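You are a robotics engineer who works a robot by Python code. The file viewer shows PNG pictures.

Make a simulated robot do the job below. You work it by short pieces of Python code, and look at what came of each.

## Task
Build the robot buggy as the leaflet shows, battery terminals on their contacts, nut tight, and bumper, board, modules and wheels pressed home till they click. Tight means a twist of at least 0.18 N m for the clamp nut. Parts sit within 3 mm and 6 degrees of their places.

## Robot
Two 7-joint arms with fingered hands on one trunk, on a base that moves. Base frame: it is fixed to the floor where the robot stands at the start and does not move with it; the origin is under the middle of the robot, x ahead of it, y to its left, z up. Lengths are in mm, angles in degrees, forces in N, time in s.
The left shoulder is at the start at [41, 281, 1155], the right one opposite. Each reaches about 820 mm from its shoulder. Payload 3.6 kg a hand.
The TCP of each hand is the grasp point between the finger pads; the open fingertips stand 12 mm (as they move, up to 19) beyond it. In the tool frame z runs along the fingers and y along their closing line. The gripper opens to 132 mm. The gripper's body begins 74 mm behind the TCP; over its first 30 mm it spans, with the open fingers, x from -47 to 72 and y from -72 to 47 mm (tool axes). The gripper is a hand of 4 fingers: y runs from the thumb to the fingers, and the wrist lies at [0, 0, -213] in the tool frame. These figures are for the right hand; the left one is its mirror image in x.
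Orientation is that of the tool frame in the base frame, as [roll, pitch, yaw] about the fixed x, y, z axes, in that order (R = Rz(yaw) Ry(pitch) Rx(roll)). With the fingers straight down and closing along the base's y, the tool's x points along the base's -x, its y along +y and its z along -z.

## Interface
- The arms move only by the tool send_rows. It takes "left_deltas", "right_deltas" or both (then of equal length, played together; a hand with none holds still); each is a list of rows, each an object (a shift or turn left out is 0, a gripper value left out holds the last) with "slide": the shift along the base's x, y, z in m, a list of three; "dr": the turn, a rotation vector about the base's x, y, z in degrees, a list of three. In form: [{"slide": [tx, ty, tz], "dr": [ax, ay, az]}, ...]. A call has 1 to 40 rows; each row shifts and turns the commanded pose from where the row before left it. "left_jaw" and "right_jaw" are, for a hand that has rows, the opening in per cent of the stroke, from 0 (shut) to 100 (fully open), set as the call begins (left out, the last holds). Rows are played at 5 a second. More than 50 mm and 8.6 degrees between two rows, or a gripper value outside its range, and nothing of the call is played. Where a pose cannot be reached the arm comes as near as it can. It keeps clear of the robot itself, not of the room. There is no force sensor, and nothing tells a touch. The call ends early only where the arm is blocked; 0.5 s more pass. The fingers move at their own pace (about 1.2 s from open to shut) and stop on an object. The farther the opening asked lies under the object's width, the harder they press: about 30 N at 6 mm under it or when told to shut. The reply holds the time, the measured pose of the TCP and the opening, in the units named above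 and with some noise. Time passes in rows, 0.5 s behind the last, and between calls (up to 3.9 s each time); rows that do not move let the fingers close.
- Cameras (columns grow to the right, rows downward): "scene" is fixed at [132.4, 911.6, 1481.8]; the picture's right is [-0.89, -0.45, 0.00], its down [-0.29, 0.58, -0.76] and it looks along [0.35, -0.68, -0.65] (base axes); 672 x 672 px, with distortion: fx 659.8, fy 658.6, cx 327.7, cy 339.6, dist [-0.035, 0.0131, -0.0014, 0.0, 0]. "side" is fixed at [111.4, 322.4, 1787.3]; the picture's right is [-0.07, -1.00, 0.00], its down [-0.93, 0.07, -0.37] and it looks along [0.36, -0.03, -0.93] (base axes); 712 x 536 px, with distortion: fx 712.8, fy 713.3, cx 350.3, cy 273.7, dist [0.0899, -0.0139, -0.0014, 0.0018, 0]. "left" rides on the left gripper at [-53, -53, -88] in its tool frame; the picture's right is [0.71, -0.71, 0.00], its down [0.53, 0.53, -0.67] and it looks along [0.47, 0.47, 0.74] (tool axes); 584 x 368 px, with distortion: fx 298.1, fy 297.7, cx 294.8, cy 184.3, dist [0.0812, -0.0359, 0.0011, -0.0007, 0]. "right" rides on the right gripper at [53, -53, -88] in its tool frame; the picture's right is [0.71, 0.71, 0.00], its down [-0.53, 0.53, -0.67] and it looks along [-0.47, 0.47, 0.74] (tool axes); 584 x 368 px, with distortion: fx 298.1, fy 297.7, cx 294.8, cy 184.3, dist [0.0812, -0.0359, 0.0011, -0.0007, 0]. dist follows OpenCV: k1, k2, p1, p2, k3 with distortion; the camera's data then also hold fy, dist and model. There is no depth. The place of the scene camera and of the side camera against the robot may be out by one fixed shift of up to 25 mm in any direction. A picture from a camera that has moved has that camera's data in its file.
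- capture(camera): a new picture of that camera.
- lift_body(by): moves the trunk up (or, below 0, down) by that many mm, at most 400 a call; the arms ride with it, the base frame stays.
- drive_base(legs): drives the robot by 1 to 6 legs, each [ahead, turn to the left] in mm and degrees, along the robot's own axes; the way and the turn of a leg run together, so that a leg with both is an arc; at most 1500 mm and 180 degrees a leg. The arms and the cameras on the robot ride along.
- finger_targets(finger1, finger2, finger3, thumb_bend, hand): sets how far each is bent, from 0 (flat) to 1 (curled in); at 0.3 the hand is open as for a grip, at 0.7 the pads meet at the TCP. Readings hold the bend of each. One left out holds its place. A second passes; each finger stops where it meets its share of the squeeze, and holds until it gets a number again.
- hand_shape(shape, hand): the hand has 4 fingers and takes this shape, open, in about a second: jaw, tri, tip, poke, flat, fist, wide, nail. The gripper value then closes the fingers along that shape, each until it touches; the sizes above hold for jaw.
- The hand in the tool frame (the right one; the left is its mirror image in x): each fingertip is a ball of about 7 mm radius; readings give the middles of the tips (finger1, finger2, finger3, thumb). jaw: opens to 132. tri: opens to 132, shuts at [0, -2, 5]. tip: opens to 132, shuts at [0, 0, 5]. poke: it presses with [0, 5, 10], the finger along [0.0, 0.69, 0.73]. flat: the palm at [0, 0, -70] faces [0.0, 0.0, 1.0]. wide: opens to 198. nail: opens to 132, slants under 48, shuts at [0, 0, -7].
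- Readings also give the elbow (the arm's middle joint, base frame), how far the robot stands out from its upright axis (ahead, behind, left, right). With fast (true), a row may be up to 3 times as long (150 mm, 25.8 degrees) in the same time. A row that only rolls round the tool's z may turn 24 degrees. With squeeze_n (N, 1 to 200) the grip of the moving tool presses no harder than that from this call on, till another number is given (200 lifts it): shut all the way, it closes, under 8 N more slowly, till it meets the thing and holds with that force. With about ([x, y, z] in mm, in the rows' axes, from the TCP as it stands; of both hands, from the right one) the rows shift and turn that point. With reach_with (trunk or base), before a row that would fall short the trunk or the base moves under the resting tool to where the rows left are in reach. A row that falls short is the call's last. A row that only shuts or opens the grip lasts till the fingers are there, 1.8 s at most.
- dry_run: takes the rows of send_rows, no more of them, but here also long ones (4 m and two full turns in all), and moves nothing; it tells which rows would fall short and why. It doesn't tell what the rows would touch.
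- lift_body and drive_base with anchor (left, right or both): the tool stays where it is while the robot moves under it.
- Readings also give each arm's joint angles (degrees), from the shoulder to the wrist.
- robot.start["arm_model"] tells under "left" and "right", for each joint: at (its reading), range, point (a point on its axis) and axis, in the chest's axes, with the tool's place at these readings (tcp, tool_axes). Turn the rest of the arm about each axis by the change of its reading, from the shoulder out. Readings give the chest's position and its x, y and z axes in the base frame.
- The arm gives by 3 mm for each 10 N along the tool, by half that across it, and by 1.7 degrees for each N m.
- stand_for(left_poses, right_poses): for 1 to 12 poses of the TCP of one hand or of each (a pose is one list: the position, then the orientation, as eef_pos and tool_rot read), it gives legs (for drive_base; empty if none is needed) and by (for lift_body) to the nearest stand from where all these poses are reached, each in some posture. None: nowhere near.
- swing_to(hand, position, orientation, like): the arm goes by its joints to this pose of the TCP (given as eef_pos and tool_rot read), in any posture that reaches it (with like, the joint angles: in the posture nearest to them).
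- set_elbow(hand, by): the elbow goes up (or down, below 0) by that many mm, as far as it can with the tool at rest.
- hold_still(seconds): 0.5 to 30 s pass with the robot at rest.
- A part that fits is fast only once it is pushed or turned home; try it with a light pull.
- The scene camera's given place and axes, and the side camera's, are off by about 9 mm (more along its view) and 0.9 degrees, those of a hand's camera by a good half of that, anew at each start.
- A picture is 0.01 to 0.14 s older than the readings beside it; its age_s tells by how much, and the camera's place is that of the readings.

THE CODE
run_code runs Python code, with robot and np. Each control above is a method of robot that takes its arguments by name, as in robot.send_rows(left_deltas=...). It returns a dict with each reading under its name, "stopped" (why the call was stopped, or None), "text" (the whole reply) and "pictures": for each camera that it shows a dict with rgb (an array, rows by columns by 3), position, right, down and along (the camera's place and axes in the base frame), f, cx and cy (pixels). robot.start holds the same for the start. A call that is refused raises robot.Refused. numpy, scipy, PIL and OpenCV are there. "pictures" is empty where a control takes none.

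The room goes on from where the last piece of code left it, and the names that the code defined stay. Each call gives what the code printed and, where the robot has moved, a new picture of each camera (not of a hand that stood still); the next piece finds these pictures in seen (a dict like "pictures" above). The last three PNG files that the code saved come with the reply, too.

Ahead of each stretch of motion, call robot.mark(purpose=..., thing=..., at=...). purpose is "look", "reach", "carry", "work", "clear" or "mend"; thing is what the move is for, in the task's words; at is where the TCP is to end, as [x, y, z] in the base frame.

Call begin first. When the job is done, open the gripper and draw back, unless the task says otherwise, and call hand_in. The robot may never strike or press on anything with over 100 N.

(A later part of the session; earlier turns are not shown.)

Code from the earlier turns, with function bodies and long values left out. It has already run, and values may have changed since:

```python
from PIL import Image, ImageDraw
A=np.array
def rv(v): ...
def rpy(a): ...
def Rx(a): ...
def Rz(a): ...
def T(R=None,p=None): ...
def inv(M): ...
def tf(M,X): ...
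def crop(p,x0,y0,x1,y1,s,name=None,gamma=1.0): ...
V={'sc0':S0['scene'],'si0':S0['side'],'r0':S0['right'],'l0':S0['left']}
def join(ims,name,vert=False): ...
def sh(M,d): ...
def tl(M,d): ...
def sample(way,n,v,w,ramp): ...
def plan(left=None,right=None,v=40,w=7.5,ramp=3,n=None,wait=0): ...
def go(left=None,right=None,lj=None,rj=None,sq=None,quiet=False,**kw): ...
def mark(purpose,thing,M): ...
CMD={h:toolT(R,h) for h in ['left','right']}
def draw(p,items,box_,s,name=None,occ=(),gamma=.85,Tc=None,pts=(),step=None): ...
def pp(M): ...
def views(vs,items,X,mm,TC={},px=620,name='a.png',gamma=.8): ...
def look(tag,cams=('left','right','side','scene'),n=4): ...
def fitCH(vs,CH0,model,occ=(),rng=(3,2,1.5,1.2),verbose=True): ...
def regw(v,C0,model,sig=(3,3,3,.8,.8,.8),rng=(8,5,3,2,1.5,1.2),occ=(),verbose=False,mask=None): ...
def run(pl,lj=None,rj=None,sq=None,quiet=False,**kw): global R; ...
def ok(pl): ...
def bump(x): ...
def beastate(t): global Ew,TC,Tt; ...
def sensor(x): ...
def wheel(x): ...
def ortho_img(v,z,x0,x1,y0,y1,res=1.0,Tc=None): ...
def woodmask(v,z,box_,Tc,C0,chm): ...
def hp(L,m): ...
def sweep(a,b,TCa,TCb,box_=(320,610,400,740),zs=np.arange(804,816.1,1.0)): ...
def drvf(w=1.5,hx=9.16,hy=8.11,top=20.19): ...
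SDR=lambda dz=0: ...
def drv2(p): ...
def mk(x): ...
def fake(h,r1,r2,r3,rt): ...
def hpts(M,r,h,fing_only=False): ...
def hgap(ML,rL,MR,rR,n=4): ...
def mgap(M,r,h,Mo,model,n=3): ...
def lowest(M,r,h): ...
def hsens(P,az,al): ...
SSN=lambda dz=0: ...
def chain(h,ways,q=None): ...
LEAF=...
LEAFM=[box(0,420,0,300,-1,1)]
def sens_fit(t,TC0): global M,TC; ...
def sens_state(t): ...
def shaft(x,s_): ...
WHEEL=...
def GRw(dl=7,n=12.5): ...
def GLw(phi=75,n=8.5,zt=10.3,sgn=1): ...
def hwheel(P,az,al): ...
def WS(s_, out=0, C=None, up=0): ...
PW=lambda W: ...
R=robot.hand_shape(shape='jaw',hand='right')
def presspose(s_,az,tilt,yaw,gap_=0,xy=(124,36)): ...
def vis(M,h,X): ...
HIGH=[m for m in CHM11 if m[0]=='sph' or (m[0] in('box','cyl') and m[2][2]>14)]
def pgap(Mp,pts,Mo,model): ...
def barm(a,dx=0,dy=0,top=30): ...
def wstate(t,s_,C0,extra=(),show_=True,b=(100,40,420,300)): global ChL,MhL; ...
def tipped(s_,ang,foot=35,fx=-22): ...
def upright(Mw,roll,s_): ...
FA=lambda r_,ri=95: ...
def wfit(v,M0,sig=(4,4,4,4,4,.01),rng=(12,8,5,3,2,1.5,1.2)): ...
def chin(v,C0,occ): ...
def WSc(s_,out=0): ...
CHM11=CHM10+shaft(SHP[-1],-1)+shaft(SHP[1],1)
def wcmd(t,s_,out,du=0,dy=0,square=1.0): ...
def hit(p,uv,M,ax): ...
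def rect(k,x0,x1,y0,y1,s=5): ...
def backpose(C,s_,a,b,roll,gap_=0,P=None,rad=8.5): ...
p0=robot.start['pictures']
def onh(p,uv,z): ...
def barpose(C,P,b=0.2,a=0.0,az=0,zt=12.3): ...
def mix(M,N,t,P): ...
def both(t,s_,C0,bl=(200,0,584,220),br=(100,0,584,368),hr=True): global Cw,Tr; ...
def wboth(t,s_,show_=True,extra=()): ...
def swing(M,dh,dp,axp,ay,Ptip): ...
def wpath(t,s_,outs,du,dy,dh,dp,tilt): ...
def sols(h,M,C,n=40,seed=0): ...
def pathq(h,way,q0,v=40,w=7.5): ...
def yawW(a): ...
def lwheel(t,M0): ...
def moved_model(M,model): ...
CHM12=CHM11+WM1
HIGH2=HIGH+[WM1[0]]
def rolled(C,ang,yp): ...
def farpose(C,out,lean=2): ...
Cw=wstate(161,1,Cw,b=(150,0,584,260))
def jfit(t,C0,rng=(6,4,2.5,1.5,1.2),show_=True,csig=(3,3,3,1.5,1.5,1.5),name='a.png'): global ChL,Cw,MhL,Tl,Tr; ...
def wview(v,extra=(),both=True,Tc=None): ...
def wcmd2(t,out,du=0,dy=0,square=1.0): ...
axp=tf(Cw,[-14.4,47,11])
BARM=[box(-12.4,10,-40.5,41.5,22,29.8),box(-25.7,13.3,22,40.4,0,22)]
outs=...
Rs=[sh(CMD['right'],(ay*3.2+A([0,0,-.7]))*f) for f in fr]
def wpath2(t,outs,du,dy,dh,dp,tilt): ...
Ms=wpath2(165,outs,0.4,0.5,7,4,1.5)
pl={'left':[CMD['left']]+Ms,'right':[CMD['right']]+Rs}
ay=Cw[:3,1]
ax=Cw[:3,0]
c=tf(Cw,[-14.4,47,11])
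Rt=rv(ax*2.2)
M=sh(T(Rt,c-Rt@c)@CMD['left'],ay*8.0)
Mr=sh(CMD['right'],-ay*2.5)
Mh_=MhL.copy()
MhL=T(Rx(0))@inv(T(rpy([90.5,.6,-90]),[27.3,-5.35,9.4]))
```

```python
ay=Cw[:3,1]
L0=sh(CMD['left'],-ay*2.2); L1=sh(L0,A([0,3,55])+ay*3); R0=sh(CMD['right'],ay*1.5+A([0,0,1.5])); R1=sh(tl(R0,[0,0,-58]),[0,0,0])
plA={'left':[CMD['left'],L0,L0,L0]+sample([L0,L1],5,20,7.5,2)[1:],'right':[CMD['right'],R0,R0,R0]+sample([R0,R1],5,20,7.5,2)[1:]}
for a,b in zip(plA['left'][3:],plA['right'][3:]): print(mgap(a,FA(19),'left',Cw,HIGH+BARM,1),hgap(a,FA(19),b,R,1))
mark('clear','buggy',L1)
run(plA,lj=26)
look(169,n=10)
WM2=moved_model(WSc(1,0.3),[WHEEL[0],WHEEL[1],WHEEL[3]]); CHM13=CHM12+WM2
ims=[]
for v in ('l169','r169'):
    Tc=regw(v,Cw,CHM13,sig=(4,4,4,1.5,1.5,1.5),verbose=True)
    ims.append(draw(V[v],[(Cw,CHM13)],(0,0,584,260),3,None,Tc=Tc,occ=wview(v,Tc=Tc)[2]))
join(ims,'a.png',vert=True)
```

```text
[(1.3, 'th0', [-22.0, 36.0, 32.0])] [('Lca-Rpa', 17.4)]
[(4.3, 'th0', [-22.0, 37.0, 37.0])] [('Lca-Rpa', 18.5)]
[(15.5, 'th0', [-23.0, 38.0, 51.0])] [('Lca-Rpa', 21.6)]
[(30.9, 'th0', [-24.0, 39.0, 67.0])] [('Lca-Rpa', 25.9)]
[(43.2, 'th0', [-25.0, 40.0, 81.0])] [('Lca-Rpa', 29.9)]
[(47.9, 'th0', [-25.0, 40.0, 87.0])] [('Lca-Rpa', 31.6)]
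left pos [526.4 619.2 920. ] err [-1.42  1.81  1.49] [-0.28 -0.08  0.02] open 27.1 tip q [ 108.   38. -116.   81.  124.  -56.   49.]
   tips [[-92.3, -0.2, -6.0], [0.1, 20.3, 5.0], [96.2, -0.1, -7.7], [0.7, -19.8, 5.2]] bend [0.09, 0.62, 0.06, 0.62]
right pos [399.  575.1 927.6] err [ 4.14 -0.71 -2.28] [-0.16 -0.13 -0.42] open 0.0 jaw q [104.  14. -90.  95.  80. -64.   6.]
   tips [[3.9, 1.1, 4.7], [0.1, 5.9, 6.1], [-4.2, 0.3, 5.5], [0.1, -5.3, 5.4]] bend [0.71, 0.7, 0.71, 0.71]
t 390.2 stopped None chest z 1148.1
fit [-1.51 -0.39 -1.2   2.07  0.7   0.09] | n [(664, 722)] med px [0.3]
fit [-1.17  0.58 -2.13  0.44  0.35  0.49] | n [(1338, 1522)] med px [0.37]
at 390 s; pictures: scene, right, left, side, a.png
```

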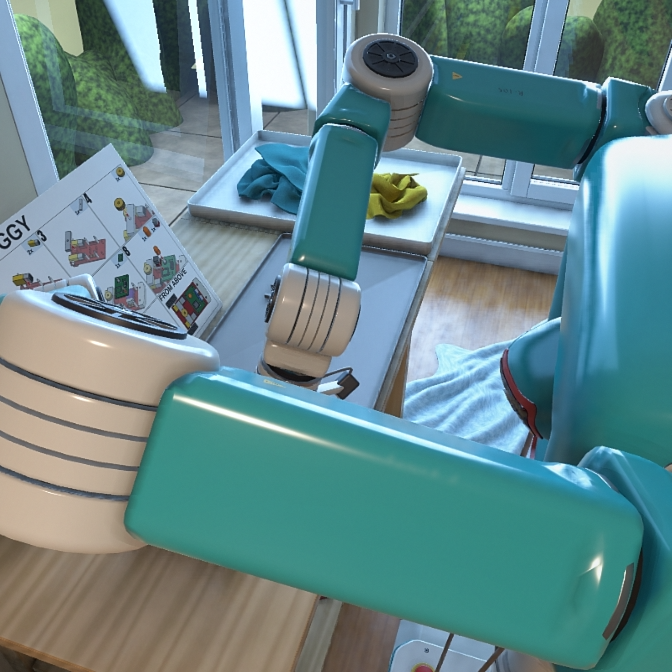

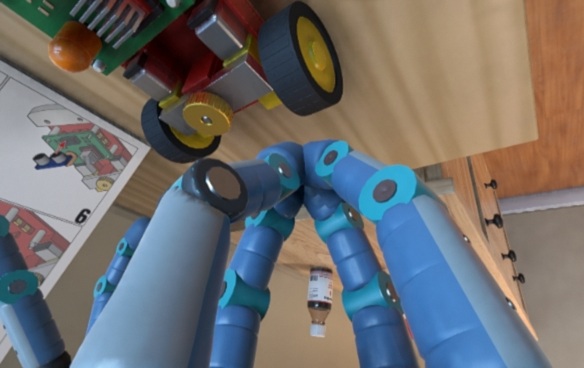

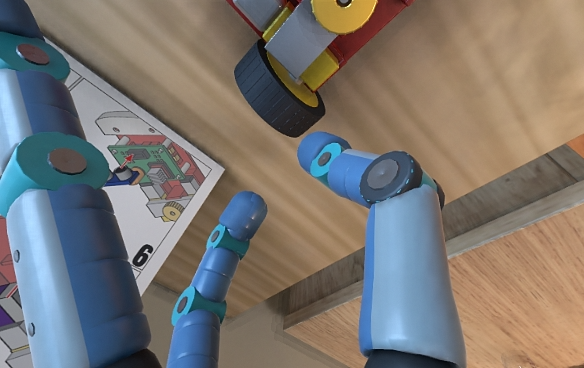

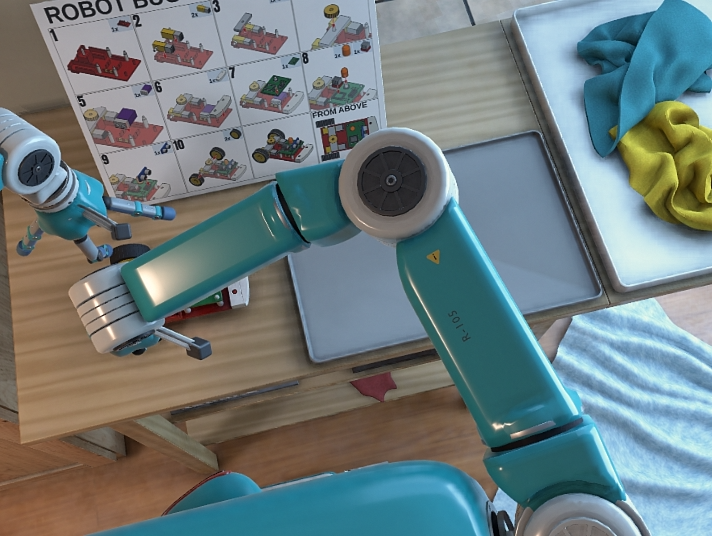

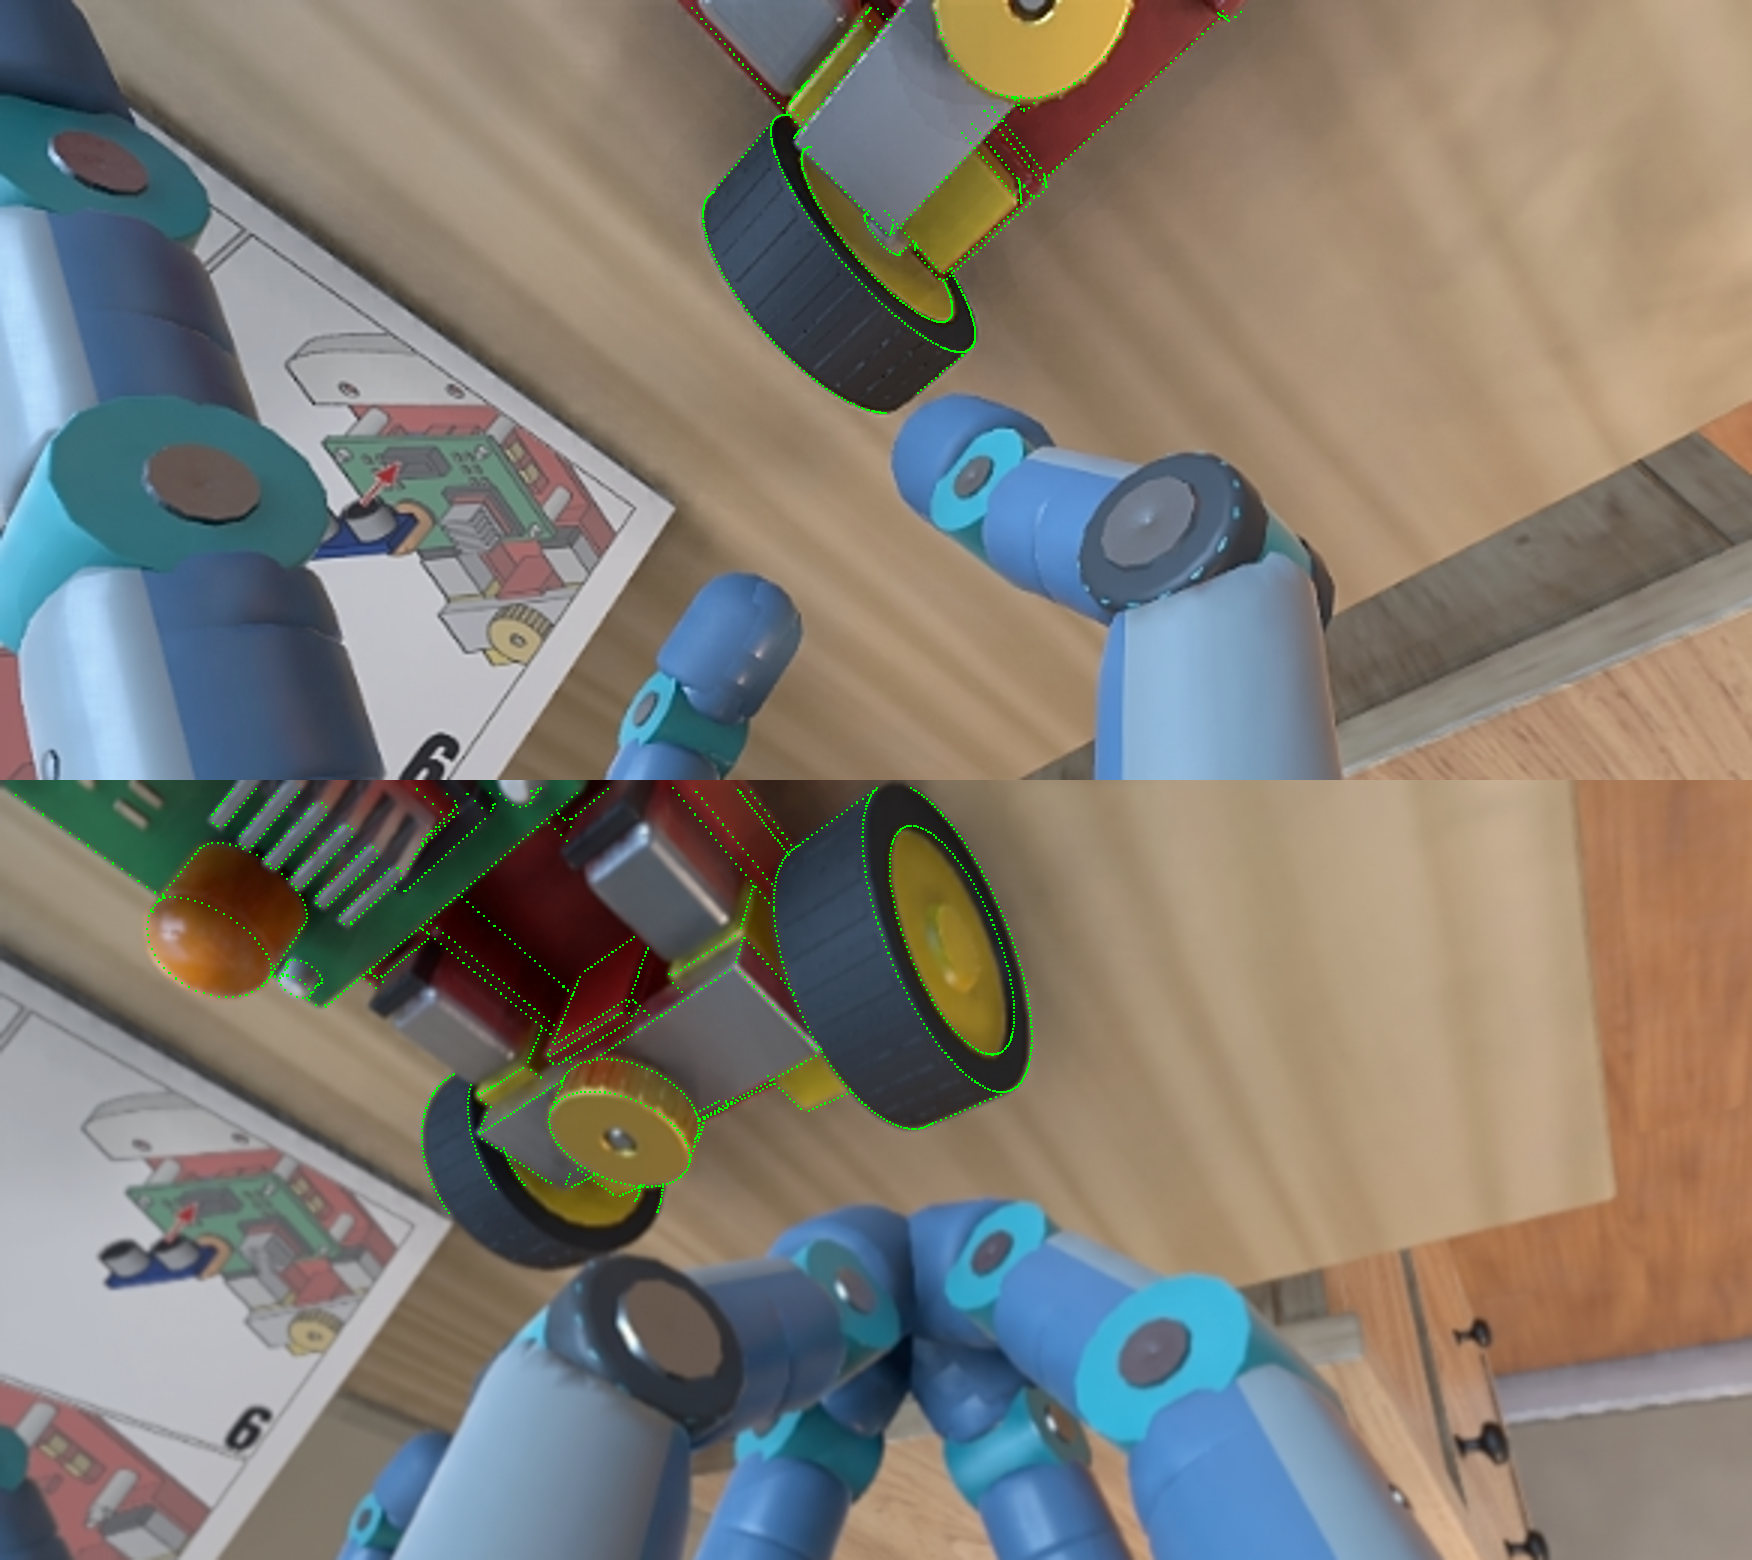

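```python
RE=sh(CMD['right'],[-15,-190,75]); LE=sh(CMD['left'],[-55,115,95])
pl=plan(left=LE,right=RE,v=32,ramp=3); ok(pl)
rl=fake('left',95,43,95,43); rr=fake('right',43,43,43,43)
g=[(hgap(a,rl,b,rr,1)[0][1],mgap(a,rl,'left',Cw,HIGH2+WM2[:1],1)[0][0],mgap(b,rr,'right',Cw,HIGH2,1)[0][0],mgap(a,rl,'left',LEAF,LEAFM,1)[0][0]) for a,b in zip(pl['left'],pl['right'])]
print(A(g))
if A(g).min()>8:
    mark('clear','finished buggy',RE)
    run(pl,lj=74,rj=74)
    look(170,n=10)
    Cf=fitCH(['si170','sc170'],Cw,CHM13,rng=(4,2.5,1.5,1.2)); print(pp(Cf))
    views(['sc170','si170'],[],tf(Cf,[50,0,20]),115,px=850,name='a.png',gamma=.85)
    views(['sc170','si170'],[(Cf,CHM13)],tf(Cf,[50,0,20]),115,px=850,name='b.png',gamma=.85)
```

```text
DRY: ['every row is in reach']
[[ 28.1  39.5  57.9  79.5]
 [ 30.1  43.2  59.2  82. ]
 [ 28.9  52.9  64.7  88.2]
 [ 41.7  69.5  69.5  99.7]
 [ 69.6  88.9  80.4 114.1]
 [102.8 107.8  91.3 129.9]
 [135.9 120.6 102.9 146.5]
 [168.4 133.8 119.1 163.7]
 [200.1 146.7 136.7 179.7]
 [220.9 155.4 148.7 189.8]
 [229.5 159.1 153.6 194. ]]
left pos [ 471.3  732.2 1011.9] err [-1.52 -0.19 -1.61] [-0.28 -0.08 -0.08] open 73.9 tip q [ 117.   62. -118.   97.  124.  -64.   42.]
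   tips [[-92.3, -0.2, -6.0], [-0.1, 43.8, 5.1], [96.2, -0.1, -7.7], [0.0, -43.0, 5.1]] bend [0.09, 0.47, 0.06, 0.48]
right pos [ 383.2  386.1 1003.5] err [ 3.34  0.29 -1.38] [-0.03 -0.19 -0.29] open 74.1 jaw q [107.  51. -87. 133.  84. -66.   7.]
   tips [[43.6, 0.0, 4.9], [-0.1, 43.6, 5.1], [-43.2, 0.3, 4.4], [-0.2, -44.0, 5.1]] bend [0.48, 0.48, 0.48, 0.47]
t 392.7 stopped None chest z 1148.1
fit [ 1.01 -2.06  0.25] | n [(1478, 1551), (110, 111)] med px [0.3, 0.59]
[471.25 582.19 827.05   0.01  -0.15 -81.68]
at 393 s; pictures: scene, right, left, side, a.png, b.png
```

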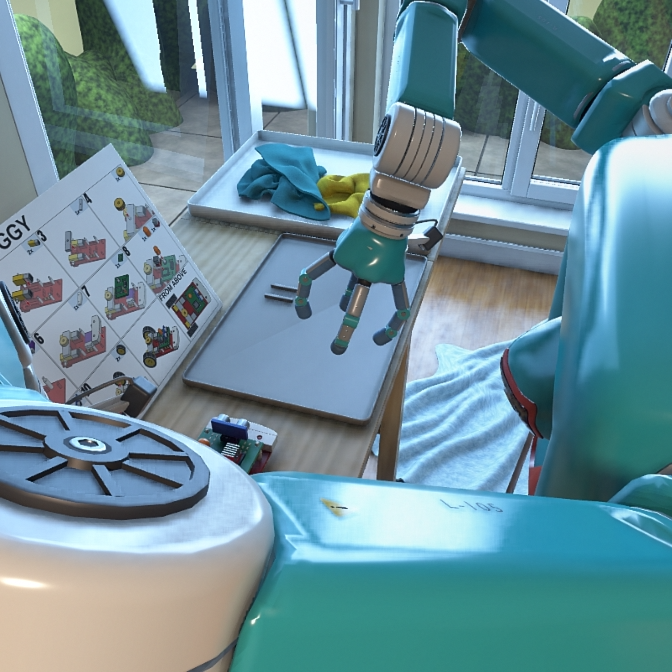

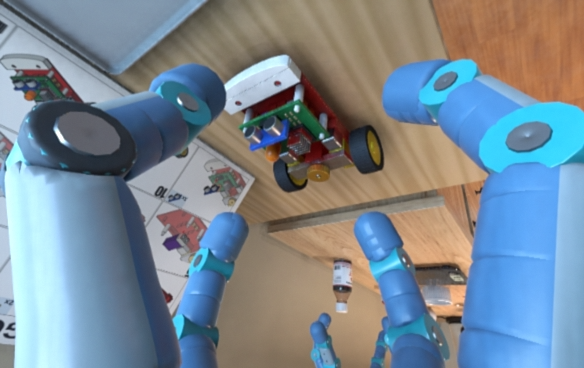

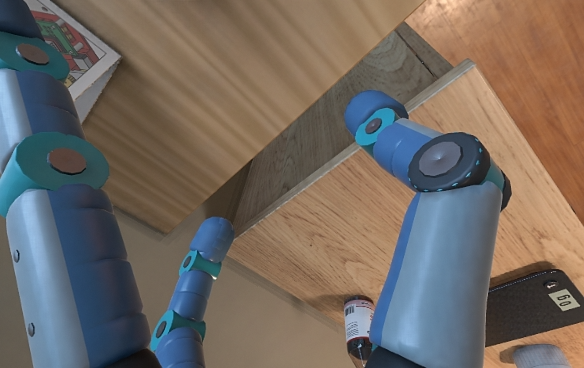

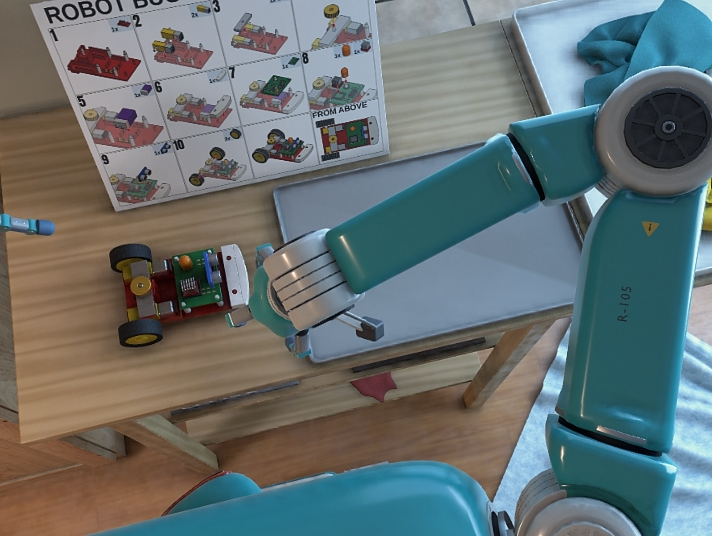

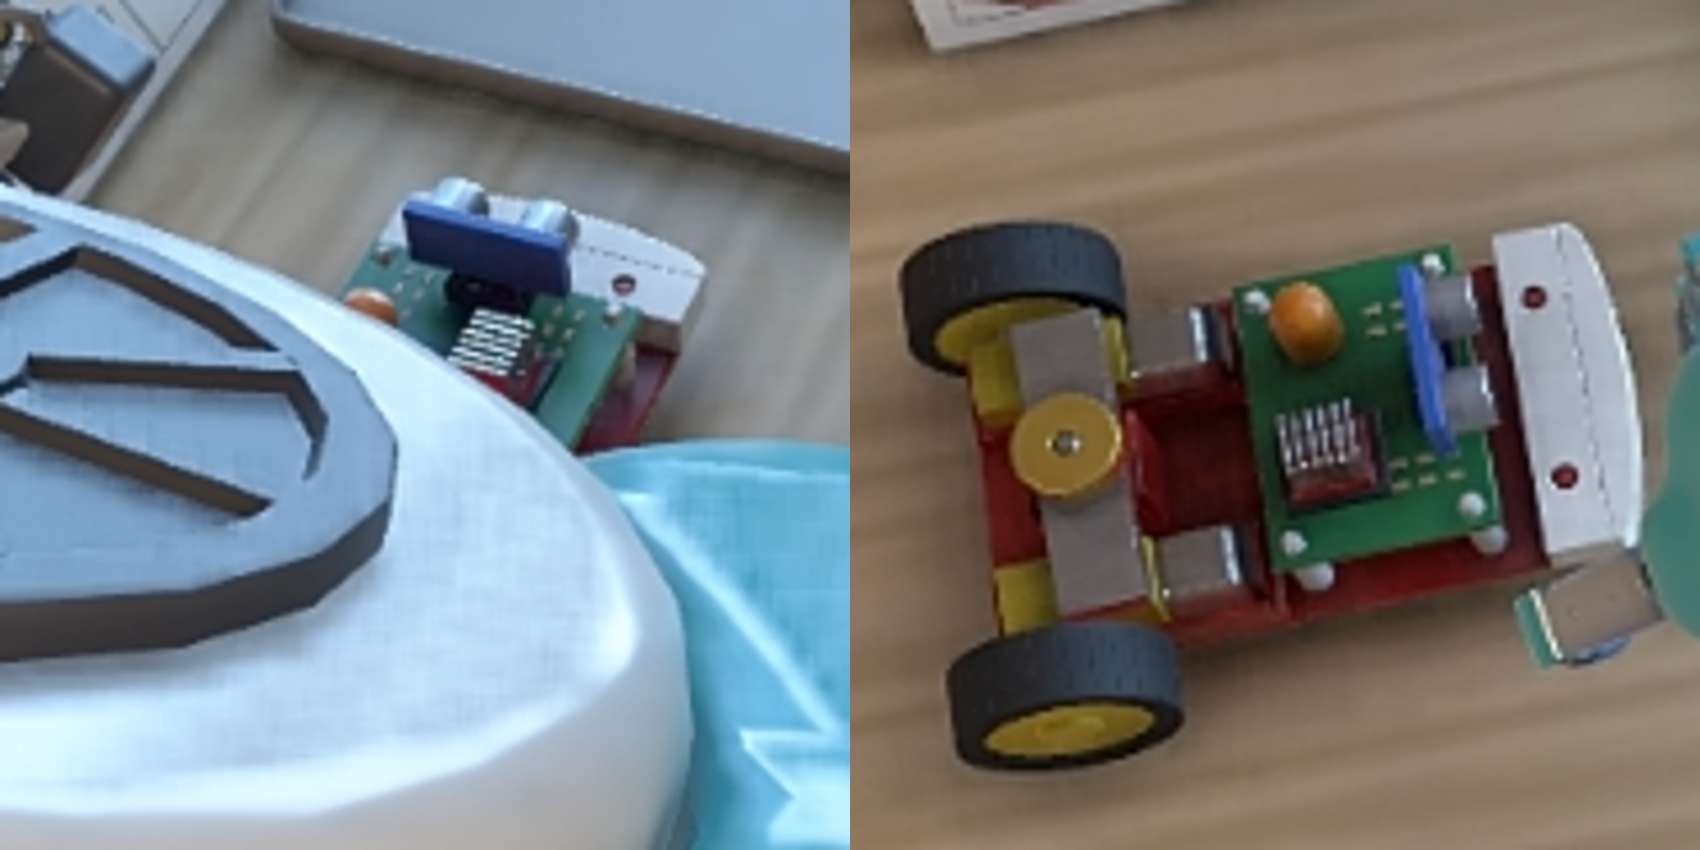

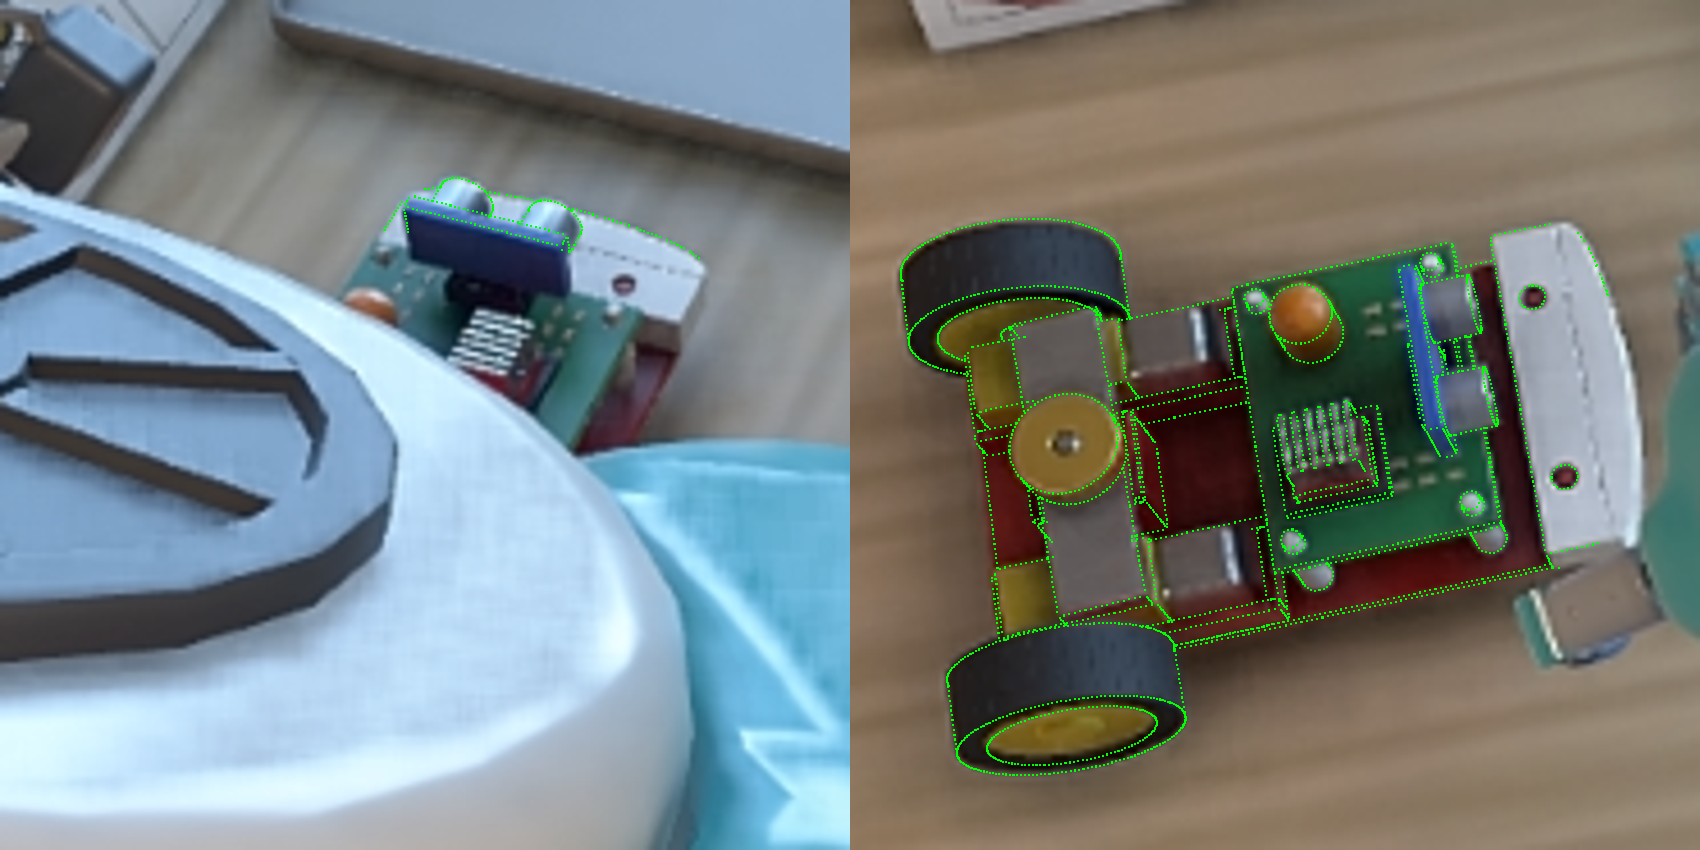

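```python
ims=[]
for v,Cx,b in (('r170',Cf,(215,45,395,200)),('r146',None,(290,0,470,155)),('l153',None,(400,20,580,175))):
    C0=Cx if Cx is not None else (T(rpy([-3.57,.17,-82.01]),[470.75,584.17,828.8]) if v=='r146' else T(rpy([-2.24,-.34,-81.97]),[472.95,582.02,827.5]))
    Tc=regw(v,C0,CHM11,sig=(4,4,4,1.5,1.5,1.5))
    bat=[m for m in CHM11 if m[0]=='box' and abs(m[1][0]-61)<.2]
    rest=[m for m in CHM11 if not any(m is x for x in bat)]
    ims.append(draw(V[v],[(C0,bat)],b,3.6,None,Tc=Tc,occ=[(C0,rest)],gamma=.55))
join(ims,'a.png')
join([Image.fromarray(p0['side']['rgb']),Image.fromarray(V['si170']['rgb'])],'b.png')
```

```text
at 393 s; pictures: a.png, b.png
```

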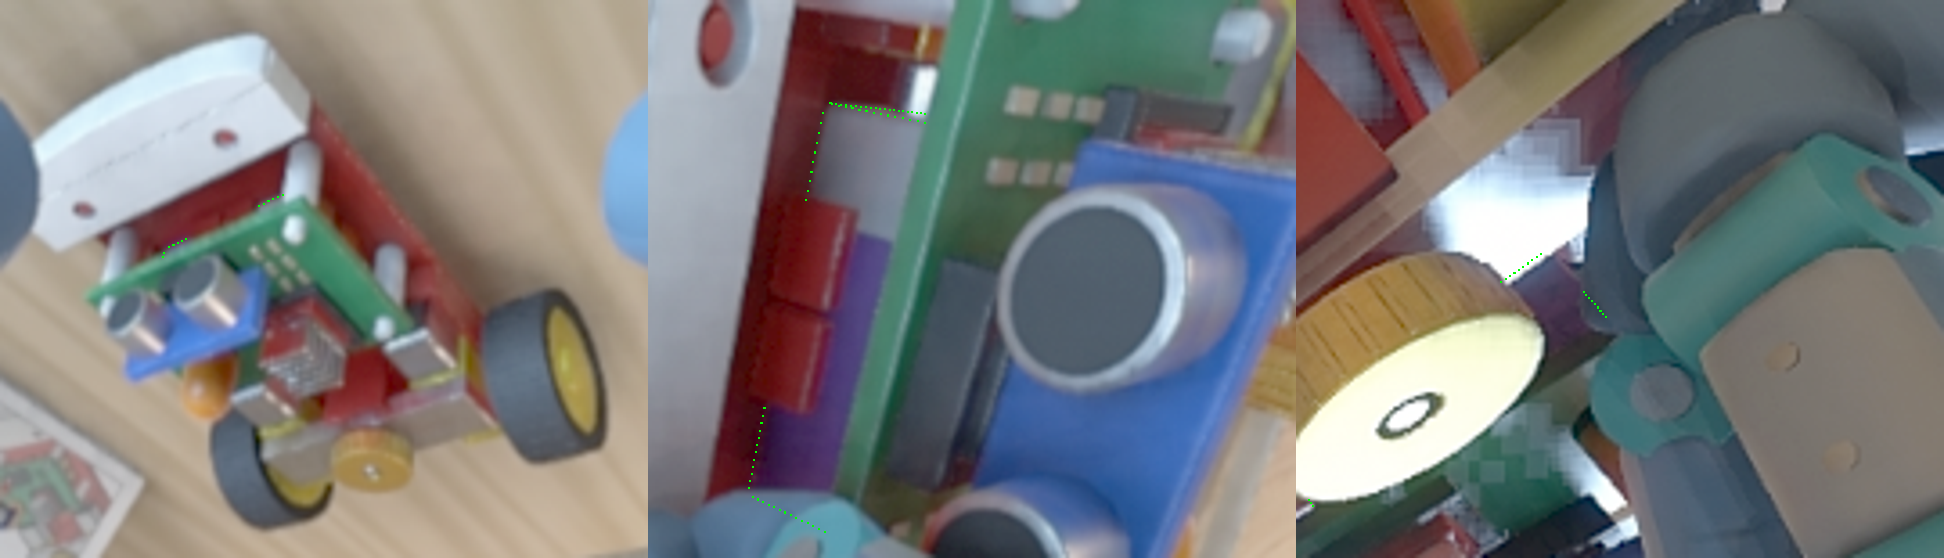

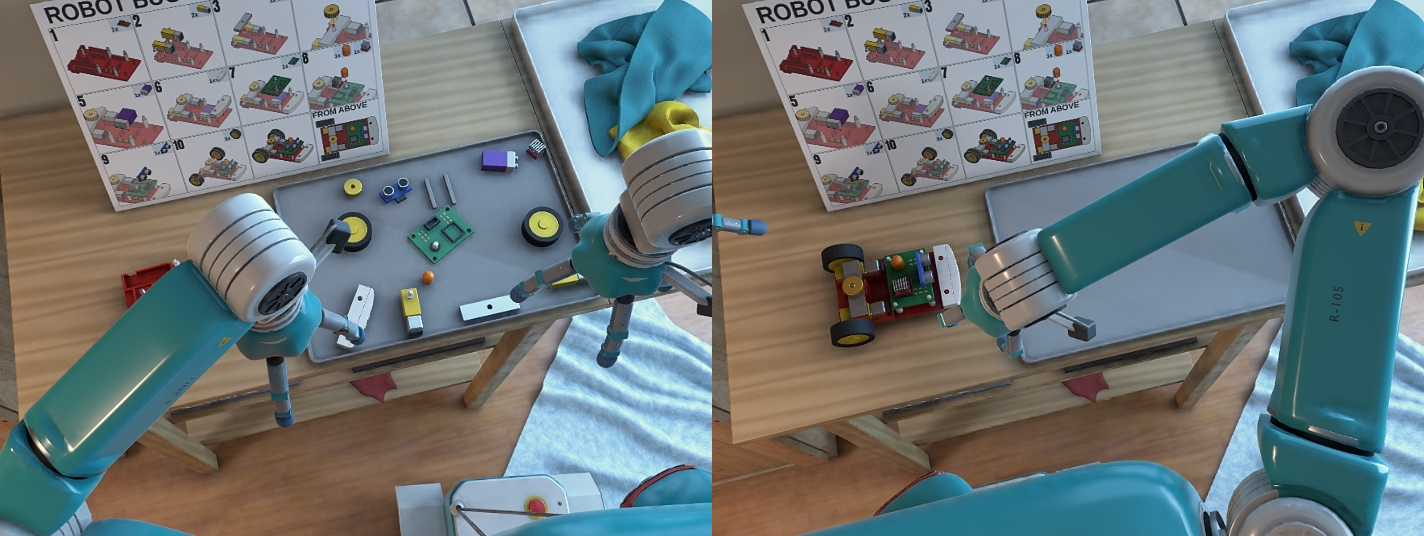

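Request:
hand_in()

```text
Handed in.
```

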